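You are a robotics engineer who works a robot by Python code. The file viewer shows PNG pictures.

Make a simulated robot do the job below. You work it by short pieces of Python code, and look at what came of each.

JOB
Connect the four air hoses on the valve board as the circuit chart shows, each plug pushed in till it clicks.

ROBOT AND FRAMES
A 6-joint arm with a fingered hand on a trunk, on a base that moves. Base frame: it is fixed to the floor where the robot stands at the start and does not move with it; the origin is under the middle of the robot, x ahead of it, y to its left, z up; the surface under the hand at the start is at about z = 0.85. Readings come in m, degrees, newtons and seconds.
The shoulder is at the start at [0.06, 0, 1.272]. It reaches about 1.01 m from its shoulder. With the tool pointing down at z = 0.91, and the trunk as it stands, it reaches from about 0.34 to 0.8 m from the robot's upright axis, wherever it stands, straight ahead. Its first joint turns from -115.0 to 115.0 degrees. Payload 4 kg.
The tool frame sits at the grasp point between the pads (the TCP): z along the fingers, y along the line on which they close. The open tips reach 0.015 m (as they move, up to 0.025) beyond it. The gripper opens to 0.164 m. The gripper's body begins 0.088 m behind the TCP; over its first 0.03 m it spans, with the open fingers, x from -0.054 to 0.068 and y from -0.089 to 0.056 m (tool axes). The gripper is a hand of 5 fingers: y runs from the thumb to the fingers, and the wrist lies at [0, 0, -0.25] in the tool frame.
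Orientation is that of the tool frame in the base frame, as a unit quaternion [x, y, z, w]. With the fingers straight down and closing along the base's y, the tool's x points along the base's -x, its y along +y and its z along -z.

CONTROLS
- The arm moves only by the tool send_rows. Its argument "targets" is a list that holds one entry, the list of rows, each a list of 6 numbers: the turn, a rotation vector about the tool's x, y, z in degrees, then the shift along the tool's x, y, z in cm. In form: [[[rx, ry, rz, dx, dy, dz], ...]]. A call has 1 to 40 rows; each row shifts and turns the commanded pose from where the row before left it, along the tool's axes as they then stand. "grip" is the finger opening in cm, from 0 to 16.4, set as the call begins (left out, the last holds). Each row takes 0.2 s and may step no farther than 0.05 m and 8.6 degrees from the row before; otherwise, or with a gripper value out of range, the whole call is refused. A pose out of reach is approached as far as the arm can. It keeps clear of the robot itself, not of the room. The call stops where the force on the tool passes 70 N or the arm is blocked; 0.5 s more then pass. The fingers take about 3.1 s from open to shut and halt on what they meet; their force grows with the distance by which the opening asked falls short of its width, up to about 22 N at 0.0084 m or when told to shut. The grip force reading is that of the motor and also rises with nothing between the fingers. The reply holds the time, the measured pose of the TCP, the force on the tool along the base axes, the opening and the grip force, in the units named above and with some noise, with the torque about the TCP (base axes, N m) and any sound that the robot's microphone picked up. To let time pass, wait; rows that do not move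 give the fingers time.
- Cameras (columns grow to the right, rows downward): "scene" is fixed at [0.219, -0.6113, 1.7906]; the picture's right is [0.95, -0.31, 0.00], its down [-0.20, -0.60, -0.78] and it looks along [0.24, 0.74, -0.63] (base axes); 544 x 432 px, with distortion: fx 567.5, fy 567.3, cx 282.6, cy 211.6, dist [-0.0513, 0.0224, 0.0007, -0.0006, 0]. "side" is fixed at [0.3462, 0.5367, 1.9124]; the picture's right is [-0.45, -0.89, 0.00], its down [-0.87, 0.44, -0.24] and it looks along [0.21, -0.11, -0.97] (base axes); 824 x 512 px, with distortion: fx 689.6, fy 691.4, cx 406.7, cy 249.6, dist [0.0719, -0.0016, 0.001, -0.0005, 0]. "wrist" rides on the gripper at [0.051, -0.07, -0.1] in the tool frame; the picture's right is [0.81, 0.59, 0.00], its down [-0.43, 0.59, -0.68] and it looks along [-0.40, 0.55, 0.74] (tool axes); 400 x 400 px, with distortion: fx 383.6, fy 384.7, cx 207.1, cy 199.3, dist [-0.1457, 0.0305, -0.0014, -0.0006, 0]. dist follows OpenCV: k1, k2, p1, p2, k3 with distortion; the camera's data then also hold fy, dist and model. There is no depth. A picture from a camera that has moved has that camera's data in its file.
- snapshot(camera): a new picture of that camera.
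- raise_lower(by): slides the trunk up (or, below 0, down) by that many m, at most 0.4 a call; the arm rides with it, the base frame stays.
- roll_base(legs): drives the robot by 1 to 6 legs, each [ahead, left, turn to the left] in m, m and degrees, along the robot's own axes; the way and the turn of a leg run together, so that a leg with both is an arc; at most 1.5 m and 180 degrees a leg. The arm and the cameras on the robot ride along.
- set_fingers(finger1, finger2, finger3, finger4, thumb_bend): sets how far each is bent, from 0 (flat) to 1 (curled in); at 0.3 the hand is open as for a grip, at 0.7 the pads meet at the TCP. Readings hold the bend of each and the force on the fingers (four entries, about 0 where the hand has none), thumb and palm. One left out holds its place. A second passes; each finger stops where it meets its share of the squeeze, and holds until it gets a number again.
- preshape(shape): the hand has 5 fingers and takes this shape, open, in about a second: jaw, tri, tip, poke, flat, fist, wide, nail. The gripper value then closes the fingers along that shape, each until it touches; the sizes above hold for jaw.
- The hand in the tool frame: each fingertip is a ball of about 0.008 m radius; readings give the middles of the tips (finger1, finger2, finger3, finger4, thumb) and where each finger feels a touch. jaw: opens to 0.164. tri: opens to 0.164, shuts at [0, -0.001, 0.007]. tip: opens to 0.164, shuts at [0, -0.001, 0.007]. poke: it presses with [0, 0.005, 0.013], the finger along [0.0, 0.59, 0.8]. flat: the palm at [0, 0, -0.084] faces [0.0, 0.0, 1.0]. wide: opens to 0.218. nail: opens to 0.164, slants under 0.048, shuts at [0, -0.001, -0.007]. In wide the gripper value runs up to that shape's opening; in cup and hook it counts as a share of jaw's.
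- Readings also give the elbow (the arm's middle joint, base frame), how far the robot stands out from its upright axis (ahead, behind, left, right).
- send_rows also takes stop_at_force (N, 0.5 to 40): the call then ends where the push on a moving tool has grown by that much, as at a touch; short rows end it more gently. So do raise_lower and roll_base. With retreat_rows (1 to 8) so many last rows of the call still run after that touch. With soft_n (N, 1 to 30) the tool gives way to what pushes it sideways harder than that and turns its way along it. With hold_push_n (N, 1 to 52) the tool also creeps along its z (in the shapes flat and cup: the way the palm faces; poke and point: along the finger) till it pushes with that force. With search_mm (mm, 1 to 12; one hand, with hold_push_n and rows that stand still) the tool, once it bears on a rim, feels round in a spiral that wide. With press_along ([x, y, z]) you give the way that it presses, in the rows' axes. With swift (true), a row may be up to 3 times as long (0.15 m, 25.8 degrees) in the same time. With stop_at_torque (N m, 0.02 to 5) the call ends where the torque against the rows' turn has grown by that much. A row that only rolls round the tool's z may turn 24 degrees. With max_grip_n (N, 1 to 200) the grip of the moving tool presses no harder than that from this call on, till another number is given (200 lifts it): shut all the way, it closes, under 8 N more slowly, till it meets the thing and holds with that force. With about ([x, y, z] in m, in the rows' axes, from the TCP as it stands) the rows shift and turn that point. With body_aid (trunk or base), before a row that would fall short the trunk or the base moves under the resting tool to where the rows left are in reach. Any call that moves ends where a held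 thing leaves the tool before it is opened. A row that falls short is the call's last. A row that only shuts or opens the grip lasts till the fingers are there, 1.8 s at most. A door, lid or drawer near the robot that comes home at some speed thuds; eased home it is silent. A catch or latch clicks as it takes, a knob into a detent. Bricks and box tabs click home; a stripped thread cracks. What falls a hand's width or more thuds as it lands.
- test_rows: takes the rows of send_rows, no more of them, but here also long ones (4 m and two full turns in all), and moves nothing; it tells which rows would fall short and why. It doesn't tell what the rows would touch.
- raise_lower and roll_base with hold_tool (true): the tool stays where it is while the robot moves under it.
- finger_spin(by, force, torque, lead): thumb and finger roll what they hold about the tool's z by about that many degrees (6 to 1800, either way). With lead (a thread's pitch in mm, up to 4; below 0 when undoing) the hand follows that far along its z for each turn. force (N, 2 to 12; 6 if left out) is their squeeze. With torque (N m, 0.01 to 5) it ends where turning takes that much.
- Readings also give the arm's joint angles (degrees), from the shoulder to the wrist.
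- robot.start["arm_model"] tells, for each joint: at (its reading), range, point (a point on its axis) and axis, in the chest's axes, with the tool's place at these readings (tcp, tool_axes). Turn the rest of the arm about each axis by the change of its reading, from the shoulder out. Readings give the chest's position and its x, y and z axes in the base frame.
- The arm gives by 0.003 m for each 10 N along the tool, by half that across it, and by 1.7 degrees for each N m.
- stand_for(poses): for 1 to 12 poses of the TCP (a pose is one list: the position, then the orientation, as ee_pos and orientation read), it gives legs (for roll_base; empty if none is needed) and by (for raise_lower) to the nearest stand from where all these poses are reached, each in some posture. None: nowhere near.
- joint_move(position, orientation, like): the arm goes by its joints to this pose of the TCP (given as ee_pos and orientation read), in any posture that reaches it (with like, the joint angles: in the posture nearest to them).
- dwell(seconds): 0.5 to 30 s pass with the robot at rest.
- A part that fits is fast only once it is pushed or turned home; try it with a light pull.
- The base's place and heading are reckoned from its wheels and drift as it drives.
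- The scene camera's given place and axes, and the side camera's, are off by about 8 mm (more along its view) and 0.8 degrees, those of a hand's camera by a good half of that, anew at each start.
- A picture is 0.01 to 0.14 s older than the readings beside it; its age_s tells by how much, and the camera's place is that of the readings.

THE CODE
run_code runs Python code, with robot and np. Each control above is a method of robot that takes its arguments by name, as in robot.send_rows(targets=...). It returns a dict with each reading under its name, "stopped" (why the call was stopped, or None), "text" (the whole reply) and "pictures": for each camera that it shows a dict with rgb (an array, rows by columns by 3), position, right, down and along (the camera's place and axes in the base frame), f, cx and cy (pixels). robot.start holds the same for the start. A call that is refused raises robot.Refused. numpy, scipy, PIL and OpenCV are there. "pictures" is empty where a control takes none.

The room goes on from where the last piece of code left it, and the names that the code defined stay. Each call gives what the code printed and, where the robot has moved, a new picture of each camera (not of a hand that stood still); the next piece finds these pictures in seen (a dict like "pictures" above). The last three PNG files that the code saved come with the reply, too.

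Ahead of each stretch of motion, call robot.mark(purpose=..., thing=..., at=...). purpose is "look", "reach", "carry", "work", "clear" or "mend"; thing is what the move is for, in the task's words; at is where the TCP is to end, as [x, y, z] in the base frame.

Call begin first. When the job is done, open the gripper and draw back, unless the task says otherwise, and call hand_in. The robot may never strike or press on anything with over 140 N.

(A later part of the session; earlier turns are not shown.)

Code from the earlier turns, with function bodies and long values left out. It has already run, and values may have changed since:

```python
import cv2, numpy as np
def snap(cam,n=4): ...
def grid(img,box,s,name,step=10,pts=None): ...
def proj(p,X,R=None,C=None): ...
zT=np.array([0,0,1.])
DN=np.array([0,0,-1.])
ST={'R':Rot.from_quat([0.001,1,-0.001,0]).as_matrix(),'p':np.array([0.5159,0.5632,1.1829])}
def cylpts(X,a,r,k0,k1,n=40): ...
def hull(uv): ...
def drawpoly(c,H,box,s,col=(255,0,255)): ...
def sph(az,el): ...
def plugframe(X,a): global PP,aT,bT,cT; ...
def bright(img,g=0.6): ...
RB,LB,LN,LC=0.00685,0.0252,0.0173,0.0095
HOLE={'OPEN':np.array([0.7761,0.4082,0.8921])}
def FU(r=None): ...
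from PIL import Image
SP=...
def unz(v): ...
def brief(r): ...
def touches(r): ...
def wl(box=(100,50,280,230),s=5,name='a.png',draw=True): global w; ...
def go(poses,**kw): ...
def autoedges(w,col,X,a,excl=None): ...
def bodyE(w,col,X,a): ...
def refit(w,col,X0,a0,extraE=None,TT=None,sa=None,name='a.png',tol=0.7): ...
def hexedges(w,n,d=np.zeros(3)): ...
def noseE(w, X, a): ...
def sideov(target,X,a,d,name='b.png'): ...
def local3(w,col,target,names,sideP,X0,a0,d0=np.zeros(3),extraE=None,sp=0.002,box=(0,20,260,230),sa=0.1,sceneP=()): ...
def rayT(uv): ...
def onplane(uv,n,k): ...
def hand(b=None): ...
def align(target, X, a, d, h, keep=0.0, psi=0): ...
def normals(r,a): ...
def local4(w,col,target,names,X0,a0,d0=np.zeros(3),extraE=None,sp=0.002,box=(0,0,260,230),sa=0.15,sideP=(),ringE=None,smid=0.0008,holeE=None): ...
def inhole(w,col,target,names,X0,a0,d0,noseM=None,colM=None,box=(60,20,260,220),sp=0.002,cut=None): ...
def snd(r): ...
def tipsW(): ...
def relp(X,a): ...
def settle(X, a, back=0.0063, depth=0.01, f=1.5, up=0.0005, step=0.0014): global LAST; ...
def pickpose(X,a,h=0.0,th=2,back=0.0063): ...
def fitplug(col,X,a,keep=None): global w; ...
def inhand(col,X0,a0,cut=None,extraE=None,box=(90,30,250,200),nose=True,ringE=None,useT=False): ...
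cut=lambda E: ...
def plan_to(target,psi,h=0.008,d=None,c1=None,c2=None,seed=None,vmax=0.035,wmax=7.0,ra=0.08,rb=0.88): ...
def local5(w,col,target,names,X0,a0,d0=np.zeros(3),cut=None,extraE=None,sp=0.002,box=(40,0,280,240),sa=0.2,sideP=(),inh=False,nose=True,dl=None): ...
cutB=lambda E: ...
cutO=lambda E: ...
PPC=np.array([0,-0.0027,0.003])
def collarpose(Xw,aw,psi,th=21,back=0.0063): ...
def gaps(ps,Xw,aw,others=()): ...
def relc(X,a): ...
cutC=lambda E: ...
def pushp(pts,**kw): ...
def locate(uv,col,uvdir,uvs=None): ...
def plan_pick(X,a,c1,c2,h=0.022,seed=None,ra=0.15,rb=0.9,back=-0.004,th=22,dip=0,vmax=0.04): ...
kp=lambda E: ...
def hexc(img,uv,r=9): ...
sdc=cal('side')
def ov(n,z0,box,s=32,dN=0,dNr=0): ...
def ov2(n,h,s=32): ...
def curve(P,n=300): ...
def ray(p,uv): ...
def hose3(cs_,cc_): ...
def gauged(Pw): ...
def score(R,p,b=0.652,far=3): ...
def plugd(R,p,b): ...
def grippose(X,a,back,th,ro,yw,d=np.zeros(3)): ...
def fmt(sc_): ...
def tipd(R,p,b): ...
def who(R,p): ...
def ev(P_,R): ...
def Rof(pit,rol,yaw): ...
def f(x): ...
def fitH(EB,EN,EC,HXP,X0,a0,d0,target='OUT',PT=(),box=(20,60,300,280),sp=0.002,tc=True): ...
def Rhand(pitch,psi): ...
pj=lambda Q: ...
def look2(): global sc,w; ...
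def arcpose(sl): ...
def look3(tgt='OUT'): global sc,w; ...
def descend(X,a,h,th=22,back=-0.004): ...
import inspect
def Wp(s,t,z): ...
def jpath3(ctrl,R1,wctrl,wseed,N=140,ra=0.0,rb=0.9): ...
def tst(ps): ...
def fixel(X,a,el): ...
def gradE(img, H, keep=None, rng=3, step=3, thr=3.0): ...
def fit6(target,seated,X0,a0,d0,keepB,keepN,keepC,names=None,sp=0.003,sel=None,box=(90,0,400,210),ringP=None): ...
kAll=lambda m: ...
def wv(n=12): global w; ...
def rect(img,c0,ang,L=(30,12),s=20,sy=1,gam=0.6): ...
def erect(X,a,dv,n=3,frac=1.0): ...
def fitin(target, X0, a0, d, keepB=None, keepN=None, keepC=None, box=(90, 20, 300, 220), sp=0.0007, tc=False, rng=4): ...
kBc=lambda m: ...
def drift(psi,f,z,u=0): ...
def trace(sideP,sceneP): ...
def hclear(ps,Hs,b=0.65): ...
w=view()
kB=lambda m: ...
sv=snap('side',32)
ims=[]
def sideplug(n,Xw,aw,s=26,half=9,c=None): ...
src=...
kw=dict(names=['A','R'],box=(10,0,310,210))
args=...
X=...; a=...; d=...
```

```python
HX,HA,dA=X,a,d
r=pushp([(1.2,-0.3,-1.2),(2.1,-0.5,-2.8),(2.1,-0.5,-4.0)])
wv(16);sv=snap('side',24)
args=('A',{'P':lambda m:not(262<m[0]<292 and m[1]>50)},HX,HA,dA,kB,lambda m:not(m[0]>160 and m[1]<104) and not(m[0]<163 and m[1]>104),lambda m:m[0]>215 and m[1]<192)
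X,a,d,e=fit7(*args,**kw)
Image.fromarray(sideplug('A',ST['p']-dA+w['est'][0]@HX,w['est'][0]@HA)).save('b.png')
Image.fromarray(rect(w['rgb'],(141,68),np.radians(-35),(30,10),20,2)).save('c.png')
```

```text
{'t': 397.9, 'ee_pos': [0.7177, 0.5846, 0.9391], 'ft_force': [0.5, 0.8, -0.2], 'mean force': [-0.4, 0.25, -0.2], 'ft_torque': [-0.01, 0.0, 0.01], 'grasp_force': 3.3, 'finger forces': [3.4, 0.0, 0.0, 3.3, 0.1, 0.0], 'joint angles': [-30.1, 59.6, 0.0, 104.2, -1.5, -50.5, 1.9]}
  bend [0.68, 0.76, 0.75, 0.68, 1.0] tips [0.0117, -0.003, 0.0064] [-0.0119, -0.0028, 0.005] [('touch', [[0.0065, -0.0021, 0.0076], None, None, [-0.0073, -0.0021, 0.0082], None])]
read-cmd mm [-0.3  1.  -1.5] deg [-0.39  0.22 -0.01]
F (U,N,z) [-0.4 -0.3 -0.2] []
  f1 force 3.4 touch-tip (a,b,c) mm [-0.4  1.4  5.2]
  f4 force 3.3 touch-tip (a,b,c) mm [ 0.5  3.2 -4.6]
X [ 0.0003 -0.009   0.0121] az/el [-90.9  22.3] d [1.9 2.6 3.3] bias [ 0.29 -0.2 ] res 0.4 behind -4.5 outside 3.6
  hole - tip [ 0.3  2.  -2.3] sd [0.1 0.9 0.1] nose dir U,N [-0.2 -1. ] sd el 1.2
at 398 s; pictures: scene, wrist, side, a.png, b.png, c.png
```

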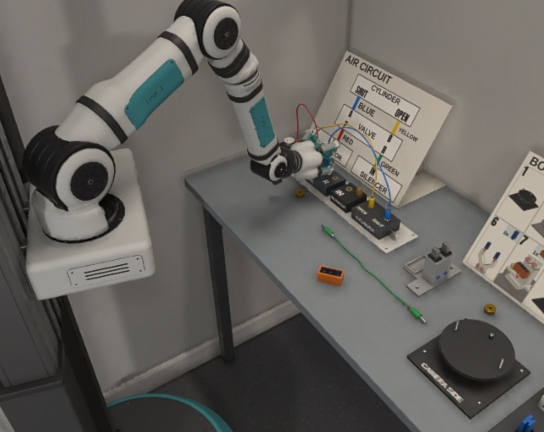

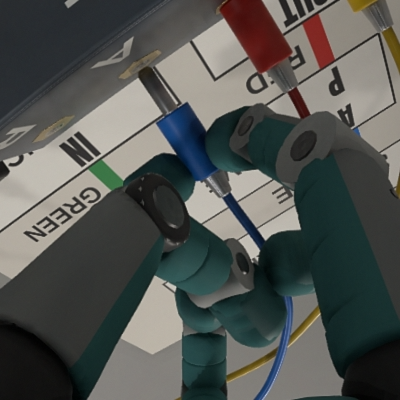

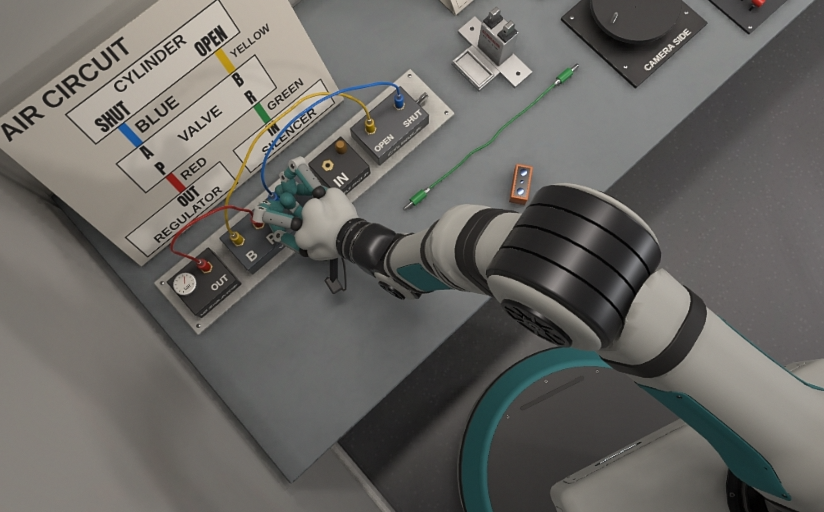

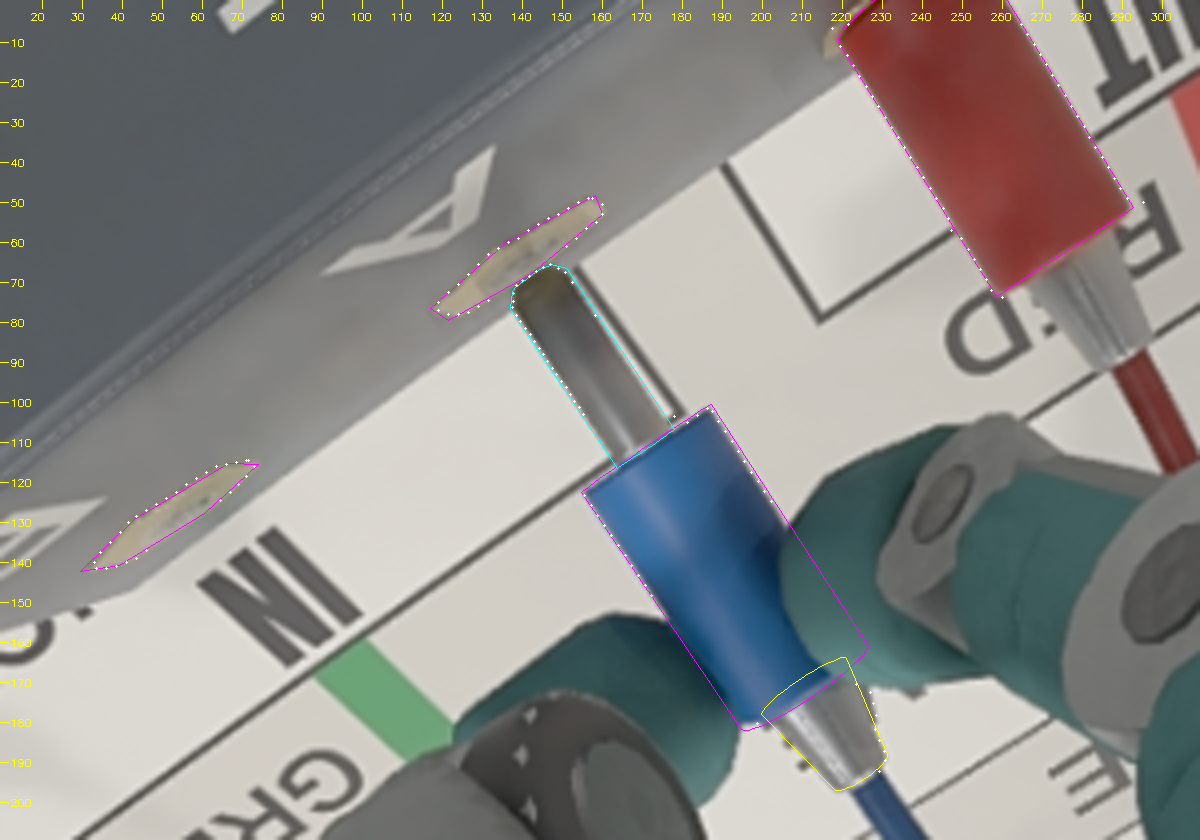

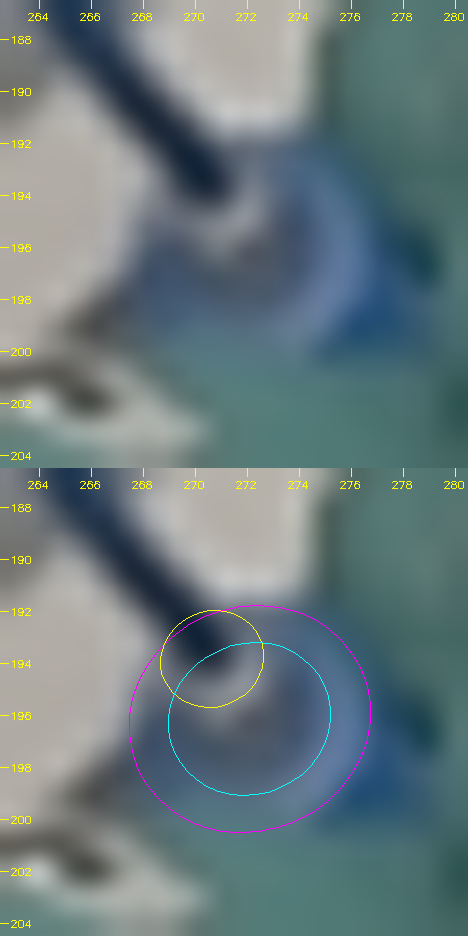

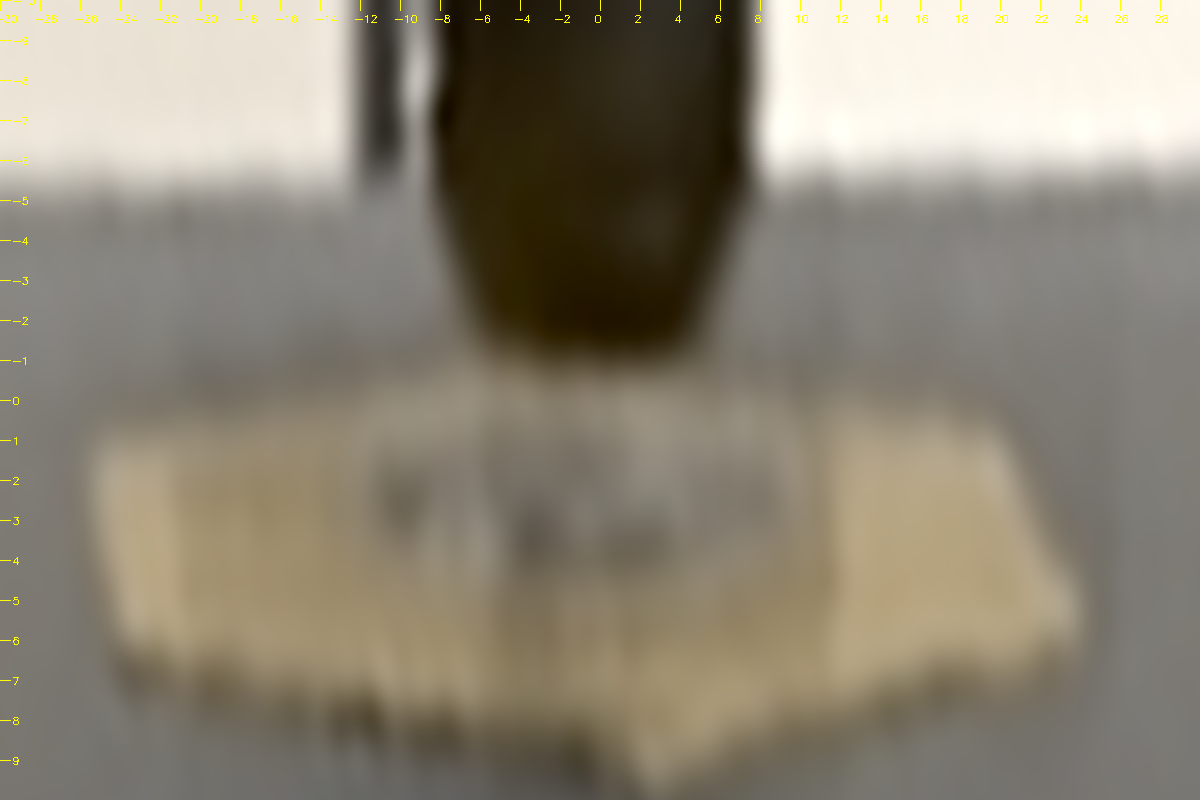

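```python
r=pushp([(0,0,-2.0),(0,0,-3.7)])
wv(16);Image.fromarray(rect(w['rgb'],(144.5,73),np.radians(-35),(30,10),20,2)).save('b.png')
```

```text
{'t': 398.9, 'ee_pos': [0.7168, 0.5852, 0.9349], 'ft_force': [-0.1, 0.2, -0.4], 'mean force': [-0.07, -0.02, 0.02], 'ft_torque': [-0.02, 0.0, 0.02], 'grasp_force': 3.2, 'finger forces': [3.4, 0.1, 0.1, 3.5, 0.0, 0.0], 'joint angles': [-30.1, 60.1, 0.0, 103.9, -1.5, -50.8, 1.9]}
  bend [0.68, 0.76, 0.75, 0.68, 1.0] tips [0.0117, -0.003, 0.0064] [-0.0119, -0.0028, 0.005] [('touch', [[0.0058, -0.001, 0.0079], None, None, [-0.0068, -0.003, 0.0073], None])]
read-cmd mm [-1.2  1.6 -2. ] deg [-0.39  0.22 -0.01]
F (U,N,z) [-0.  -0.1  0. ] []
  f1 force 3.4 touch-tip (a,b,c) mm [-1.3  2.1  5.9]
  f4 force 3.5 touch-tip (a,b,c) mm [ 1.   2.1 -5.1]
at 399 s; pictures: scene, wrist, side, b.png
```

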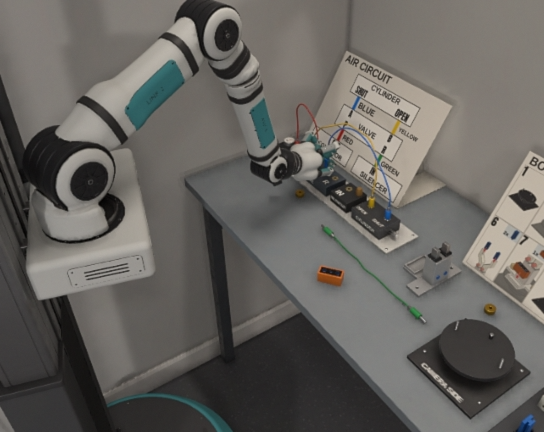

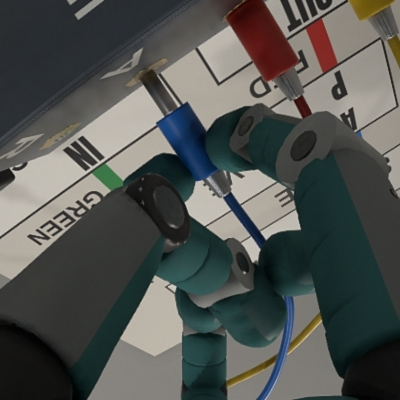

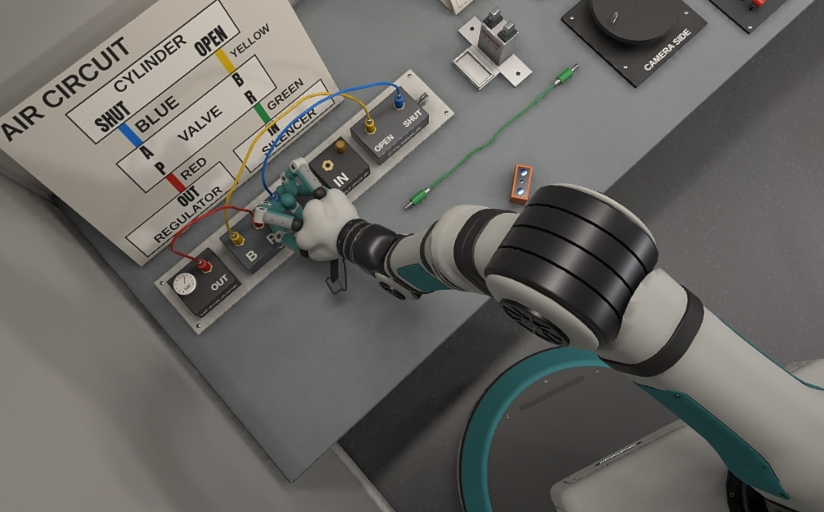

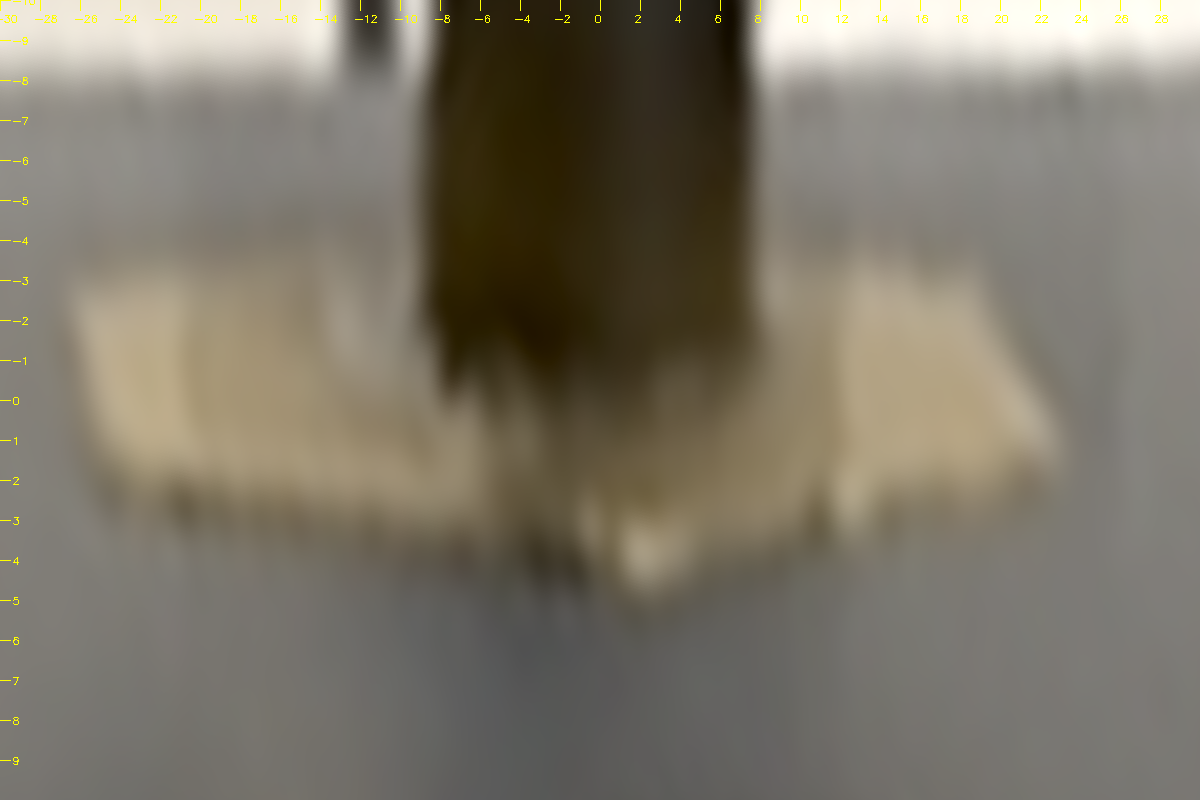

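```python
robot.mark(purpose='work',thing='blue hose plug into valve A',at=[float(v) for v in ST['p']+[0,0,-0.0055]])
r=pushp([(-0.2,-0.3,-2.0),(-0.3,-0.7,-4.0),(-0.3,-1.0,-5.6)])
wv(12);sv=snap('side',24)
X,a=fitin('A',HX-HA*0.0015,HA,dA,keepB=lambda m:not((m[0]>199 and 130<m[1]<176) or (m[1]>152 and m[0]<200)),keepC=lambda m:m[0]>218 and m[1]<195,rng=5)
Image.fromarray(sideplug('A',ST['p']-dA+w['est'][0]@X,w['est'][0]@a)).save('b.png')
```

```text
{'t': 400.0, 'ee_pos': [0.7162, 0.5833, 0.9301], 'ft_force': [-0.2, 0.3, 2.8], 'mean force': [-0.04, -0.27, 2.25], 'ft_torque': [-0.02, 0.0, 0.02], 'grasp_force': 3.4, 'finger forces': [3.4, 0.0, 0.1, 3.4, 0.0, 0.1], 'joint angles': [-30.1, 60.9, 0.0, 103.5, -1.5, -51.3, 1.9]}
  bend [0.68, 0.76, 0.75, 0.68, 1.0] tips [0.0122, -0.0017, 0.0063] [-0.0125, -0.0016, 0.0063] [('touch', [[0.0052, -0.0007, 0.0082], None, None, [-0.0073, -0.002, 0.008], None])]
read-cmd mm [-0.7 -0.3 -1.2] deg [-0.23  0.2  -0.11]
F (U,N,z) [ 0.2 -0.1  2.2] []
  f1 force 3.4 touch-tip (a,b,c) mm [-0.3  2.1  7. ]
  f4 force 3.4 touch-tip (a,b,c) mm [ 1.   1.4 -5.2]
X [ 0.0002 -0.0069  0.0122] az/el [-90.5  25.2] sd el 1.4 d [0.9 1.7 3.4] bias 0.13 res 0.73 depth 5.1 nose dir U,N [-1.4  1.7]
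PPC behind ledge -4.9, axis outside 6.6, side(x) 0.2
at 400 s; pictures: scene, wrist, side, a.png, b.png
```

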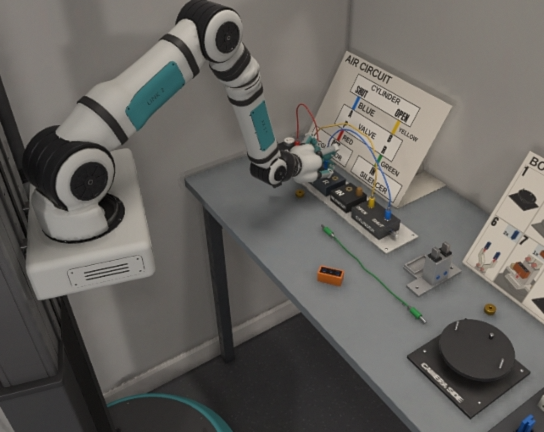

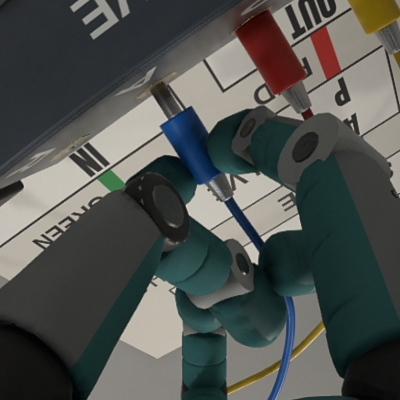

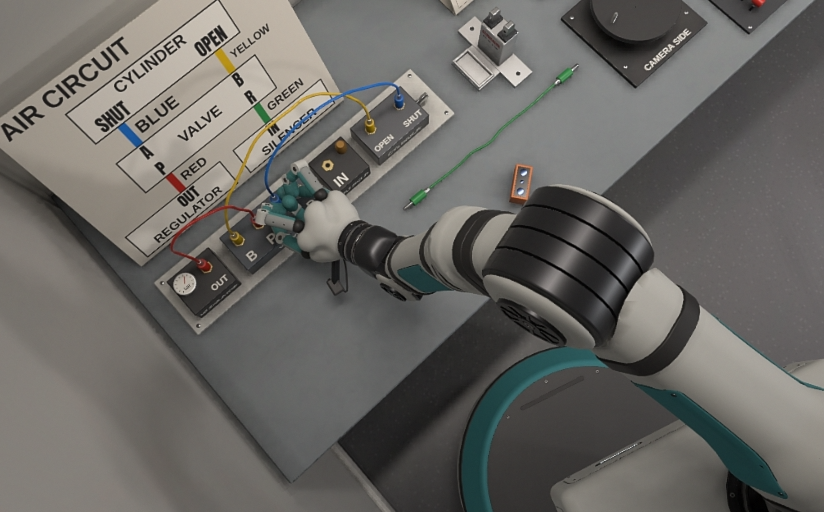

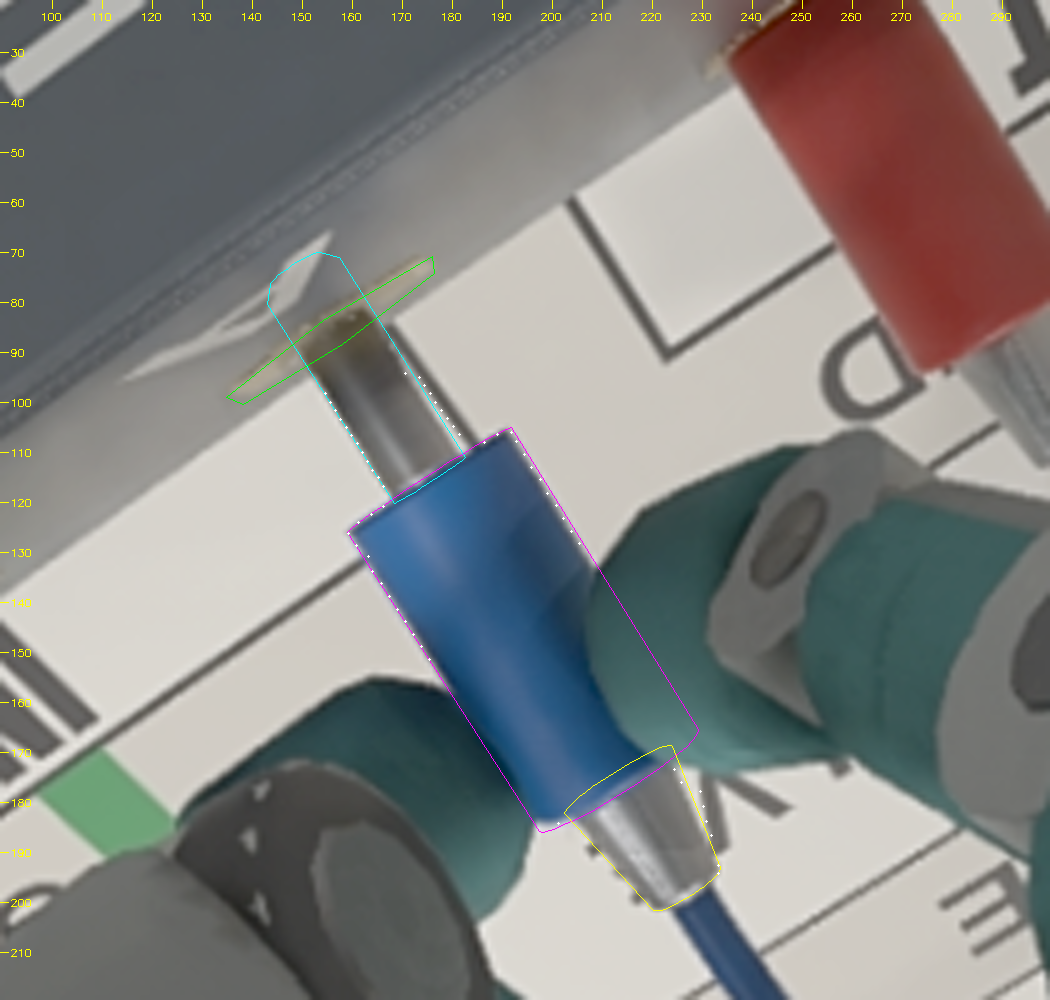

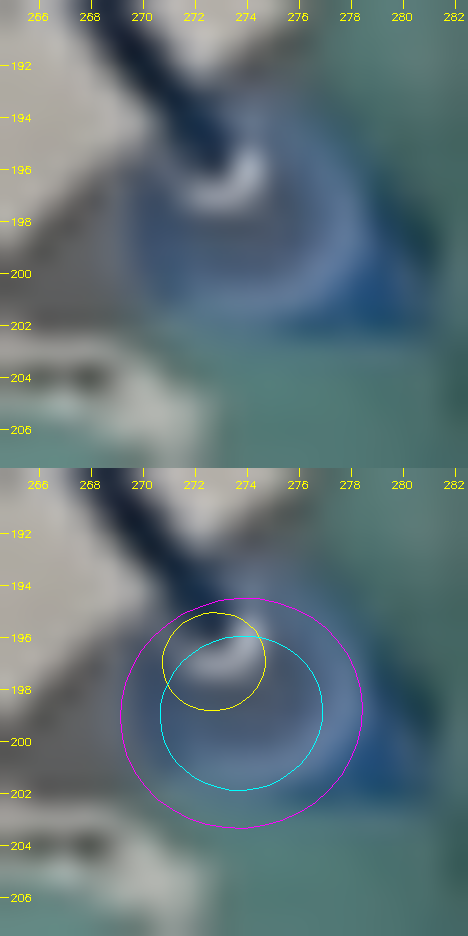

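```python
HX,HA=X,a
src=inspect.getsource(fitin).replace("tc=False,rng=4):","tc=False,rng=4,sideP=()):").replace("            if tc and len(TT)==2:","            for kk_,uv,sg in sideP: r.append((proj(sdc,pt-x[5:8]+Rt@(X+a*kk_))[0]+np.array(SP[target])-proj(sdc,HOLE[target])[0]-uv)/sg)\n            if tc and len(TT)==2:").replace("def fitin","def fitin2").replace("return X,a","return X,a,d")
exec(src,globals())
LAST=robot.set_fingers(finger1=0.655,finger4=0.655);brief(LAST);print(FU(LAST))
wv(12);sv=snap('side',24)
X,a,d=fitin2('A',HX,HA,dA,keepB=lambda m:not((m[0]>205 and 126<m[1]<168) or (m[1]>155 and m[0]<192)),keepC=lambda m:m[0]>218 and m[1]<195,keepN=lambda m:m[0]<166 or m[1]>112,rng=6)
Image.fromarray(sideplug('A',ST['p']-d+w['est'][0]@X,w['est'][0]@a)).save('b.png')
```

```text
{'t': 401.0, 'ee_pos': [0.7166, 0.5843, 0.928], 'ft_force': [0.0, 0.6, 0.5], 'mean force': [-0.01, -0.12, 0.8], 'ft_torque': [-0.01, 0.03, 0.01], 'grasp_force': 0.0, 'finger forces': [0.0, 0.1, 0.0, 0.0, 0.1, 0.0], 'joint angles': [-30.1, 61.0, 0.0, 103.5, -1.5, -51.2, 1.9]}
  bend [0.65, 0.76, 0.75, 0.65, 1.0] tips [0.0168, -0.0048, 0.0071] [-0.0185, -0.0054, 0.0066] []
[ 0.1 -0.   0.8]
X [ 0.0002 -0.0064  0.0119] az/el [-90.7  24.6] sd el 1.7 d [1.  1.5 3.4] bias 0.43 res 0.41 depth 4.6 nose dir U,N [-1.1  1.2]
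PPC behind ledge -5.5, axis outside 6.5, side(x) 0.2
at 401 s; pictures: scene, wrist, side, a.png, b.png
```

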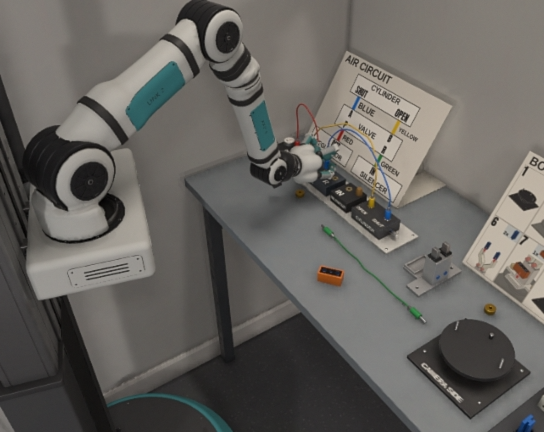

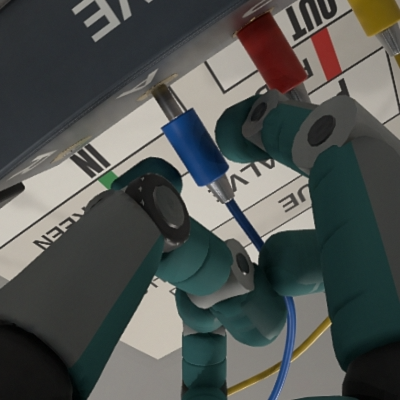

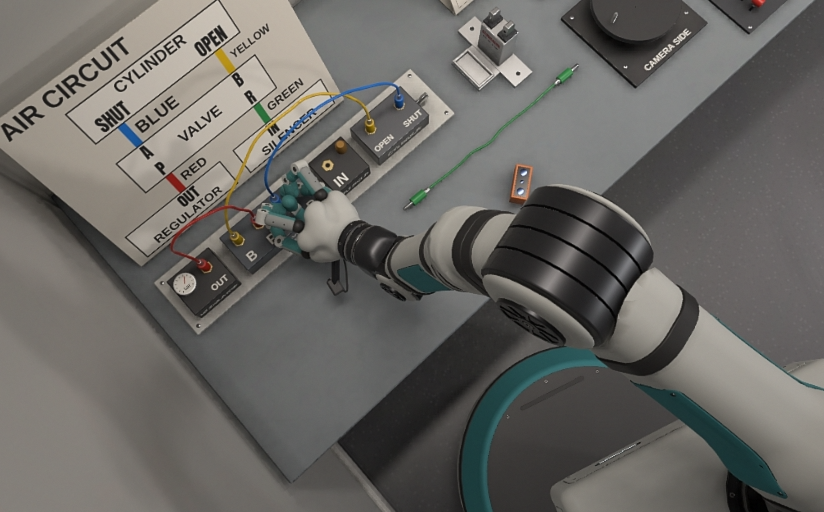

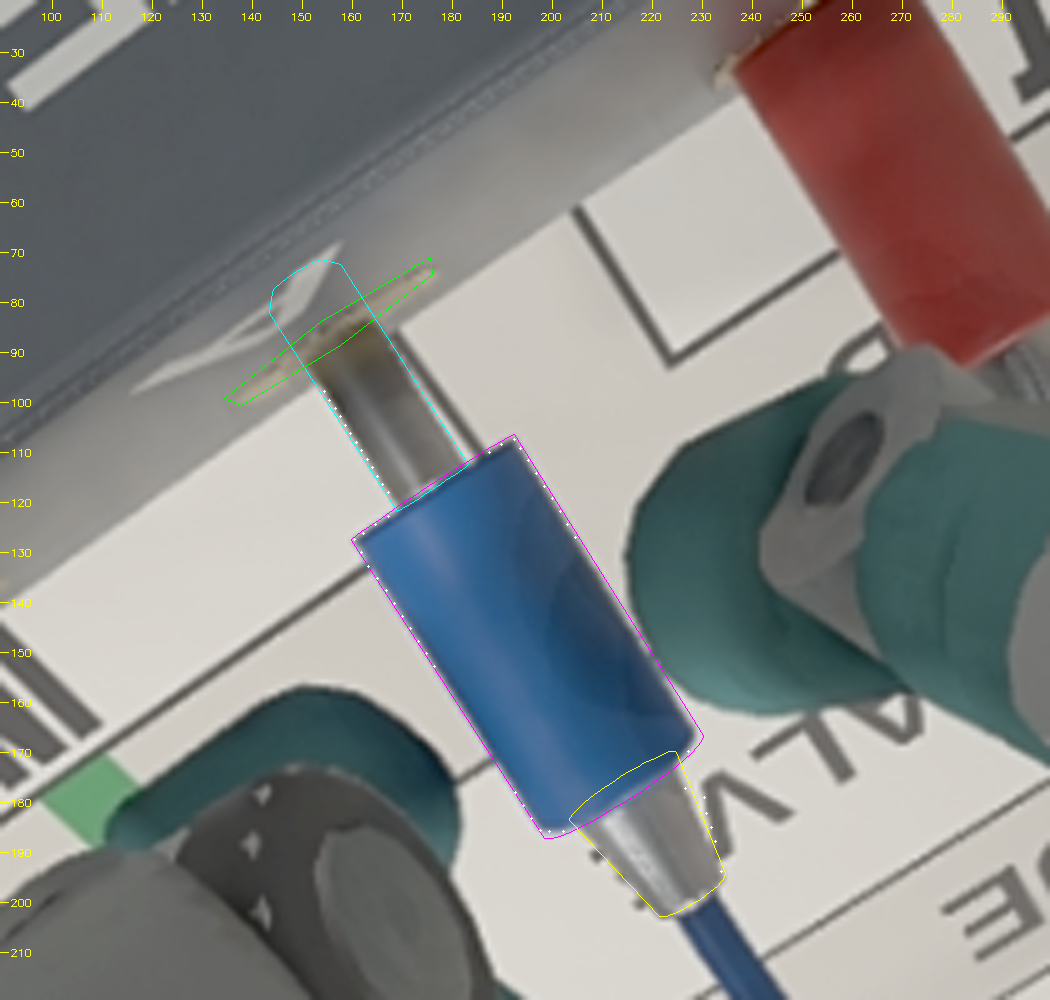

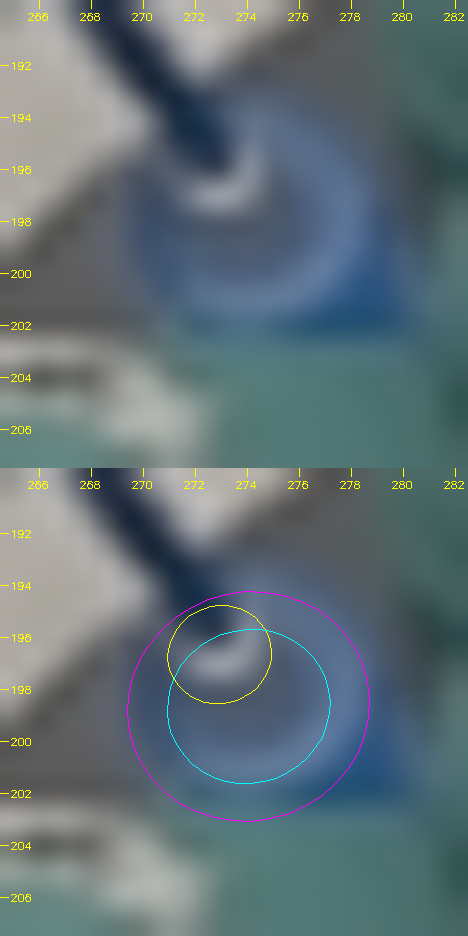

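```python
X,a,d=fitin2('A',X,a,d,keepB=lambda m:not((m[0]>205 and 126<m[1]<168) or (m[1]>155 and m[0]<192)),keepC=lambda m:False,keepN=lambda m:m[0]<166 or m[1]>112,rng=3,sideP=[(-LB/2,np.array([273.8,197.6]),0.25),(-LB/2-LC,np.array([272.6,195.5]),0.25)])
HX,HA,dA=X,a,d;b_=zT-a*(a@zT);b_/=np.linalg.norm(b_)
dT=X-a*(LB/2+.0066)-PPC-b_*0.0010
plugframe(PPC,a);D=ST['R']@dT;print(unz(D))
ps=[(ST['R'],ST['p']+D*k) for k in (0.2,0.55,0.85,1,1)];gaps(ps,ST['p']+w['est'][0]@X,w['est'][0]@a,['P'])
robot.mark(purpose='reach',thing='blue hose plug collar',at=[float(v) for v in ps[-1][1]])
r=go(ps,max_grip_n=12);print(FU(r))
wv(16);sv=snap('side',24)
X,a,d=fitin2('A',X-dT,a,dA,keepB=lambda m:not (m[1]>150 and m[0]<190),keepC=lambda m:True,rng=5,box=(70,10,280,210))
Image.fromarray(sideplug('A',ST['p']-d+w['est'][0]@X,w['est'][0]@a)).save('b.png')
```

```text
X [-0.0002 -0.0062  0.0127] az/el [-89.3  22.6] sd el 0.6 d [0.7 1.4 3.4] bias 0.37 res 0.13 depth 4.6 nose dir U,N [-1.8 -1. ]
PPC behind ledge -5.7, axis outside 7.6, side(x) -0.3
[-1.   6.7 12.2]
[np.float64(3.5), np.float64(4.9), ('P', 9.3)]
[np.float64(3.1), np.float64(4.6), ('P', 9.1)]
[np.float64(3.0), np.float64(4.7), ('P', 9.8)]
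[np.float64(3.4), np.float64(5.1), ('P', 10.4)]
[np.float64(3.4), np.float64(5.1), ('P', 10.4)]
{'t': 402.3, 'ee_pos': [0.7229, 0.5874, 0.9419], 'ft_force': [-0.2, 0.2, 0.1], 'ft_torque': [0.01, 0.0, -0.01], 'grasp_force': 0.0, 'finger forces': [0.0, 0.0, 0.0, 0.0, 0.0, 0.0], 'joint angles': [-30.0, 59.6, 0.0, 103.2, -1.7, -49.6, 2.0]}
  bend [0.65, 0.76, 0.75, 0.65, 1.0] tips [0.0168, -0.0048, 0.0071] [-0.0172, -0.0053, 0.0076] []
read-cmd mm [-0.2  1.  -1.7] deg [-0.26  0.14 -0.03]
[-0.2 -0.1  0.1]
X [ 0.001  -0.0203  0.0086] az/el [-91.2  26.7] sd el 1.2 d [0.9 0.8 3.4] bias 0.56 res 0.30 depth 3.7 nose dir U,N [-1.1  3.4]
PPC behind ledge 5.7, axis outside -2.9, side(x) 1.3
at 402 s; pictures: scene, wrist, side, a.png, b.png
```

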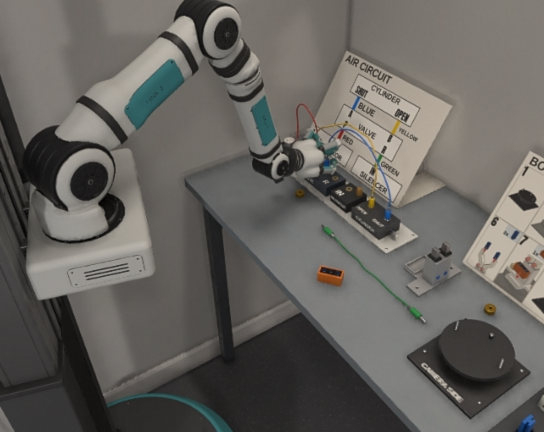

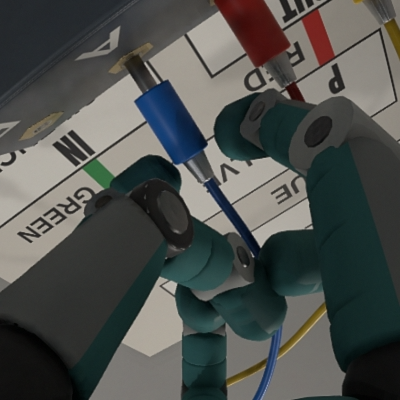

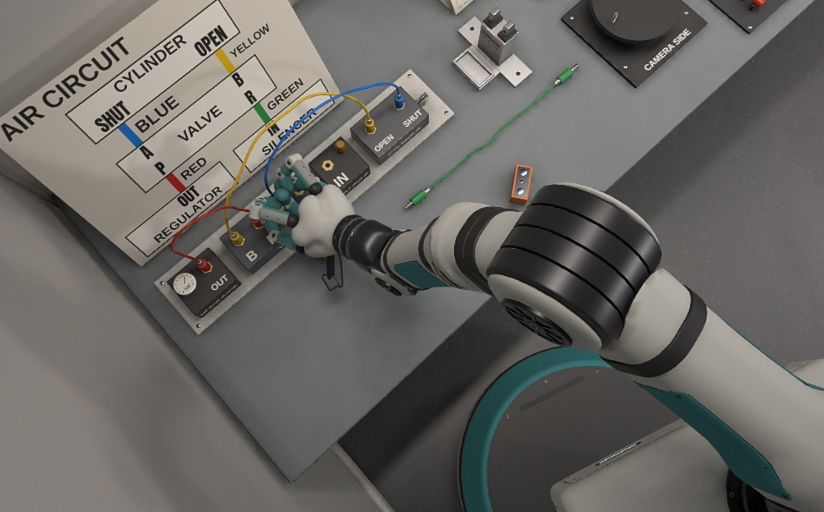

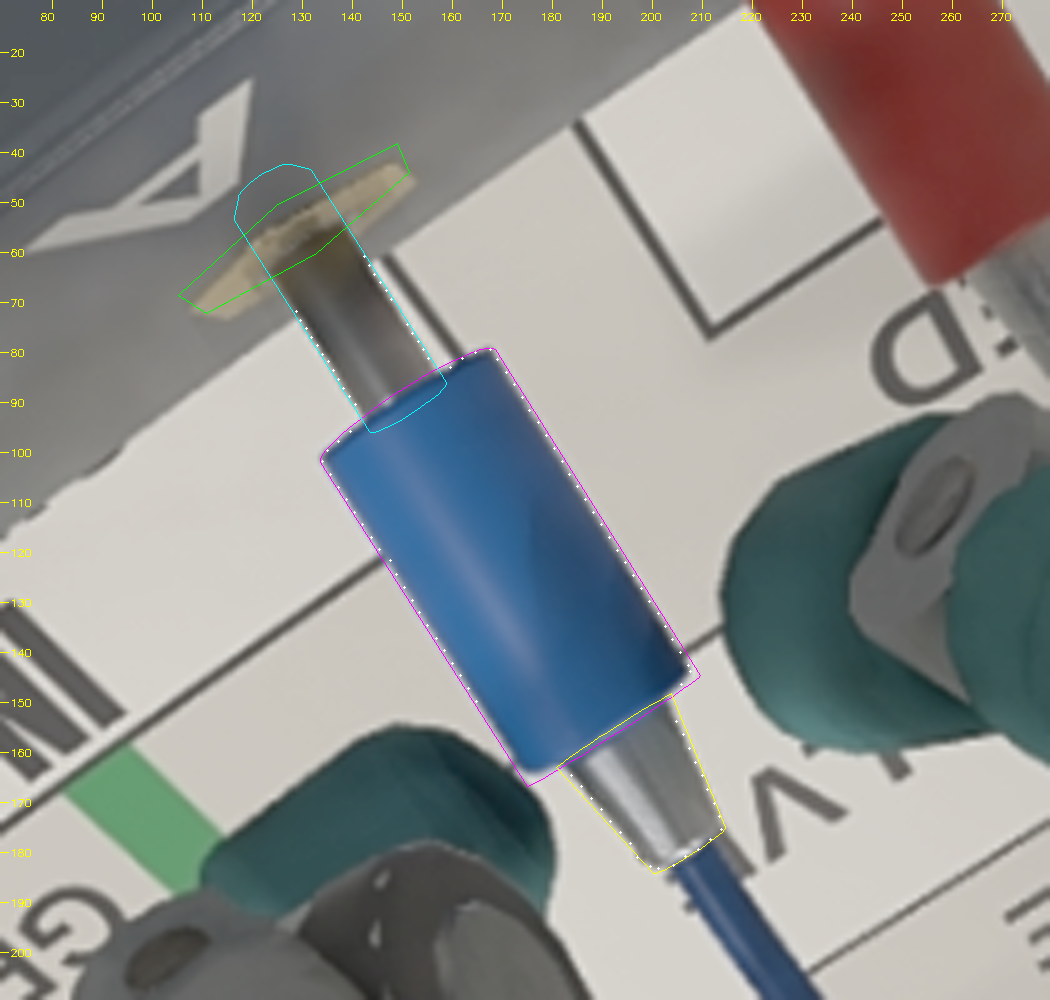

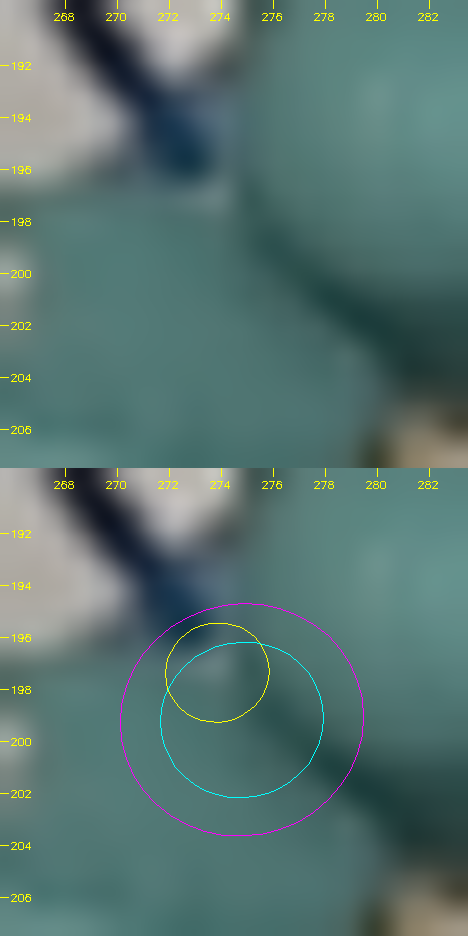

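```python
HX,HA=HX-dT,HA
LAST=robot.set_fingers(finger1=0.8,finger4=0.8);brief(LAST);print(FU(LAST));normals(LAST,HA)
wv(12);sv=snap('side',16)
X,a,d=fitin2('A',HX,HA,dA,keepB=lambda m:not(m[0]>192 and m[1]>122) and not (m[1]>148),keepC=lambda m:False,rng=5,box=(70,10,280,210),tc=True)
Image.fromarray(sideplug('A',ST['p']-d+w['est'][0]@X,w['est'][0]@a)).save('b.png')
```

```text
{'t': 403.3, 'ee_pos': [0.7229, 0.5874, 0.9416], 'ft_force': [-0.3, -0.9, -0.5], 'mean force': [-0.11, 0.29, 0.0], 'ft_torque': [-0.03, 0.01, -0.03], 'grasp_force': 3.6, 'finger forces': [3.5, 0.1, 0.0, 3.4, 0.1, 0.0], 'joint angles': [-30.0, 59.6, 0.0, 103.2, -1.7, -49.6, 2.0]}
  bend [0.71, 0.76, 0.75, 0.71, 1.0] tips [0.009, -0.0024, 0.0019] [-0.0104, -0.0033, 0.0027] [('touch', [[0.0027, -0.0027, 0.0019], None, None, [-0.0045, -0.0055, 0.0024], None])]
[-0.3 -0.   0. ]
  f1 force 3.5 touch-tip (a,b,c) mm [ 0.2 -0.1  6.3]
  f4 force 3.4 touch-tip (a,b,c) mm [ 2.  -1.2 -5.9]
X [-0.0001 -0.0196  0.0095] az/el [-89.2  25. ] sd el 1.4 d [1.  1.2 3.4] bias 0.35 res 0.15 depth 3.5 nose dir U,N [-2.4  1.3]
PPC behind ledge 5.5, axis outside -1.2, side(x) -0.3
at 403 s; pictures: scene, wrist, side, a.png, b.png
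```

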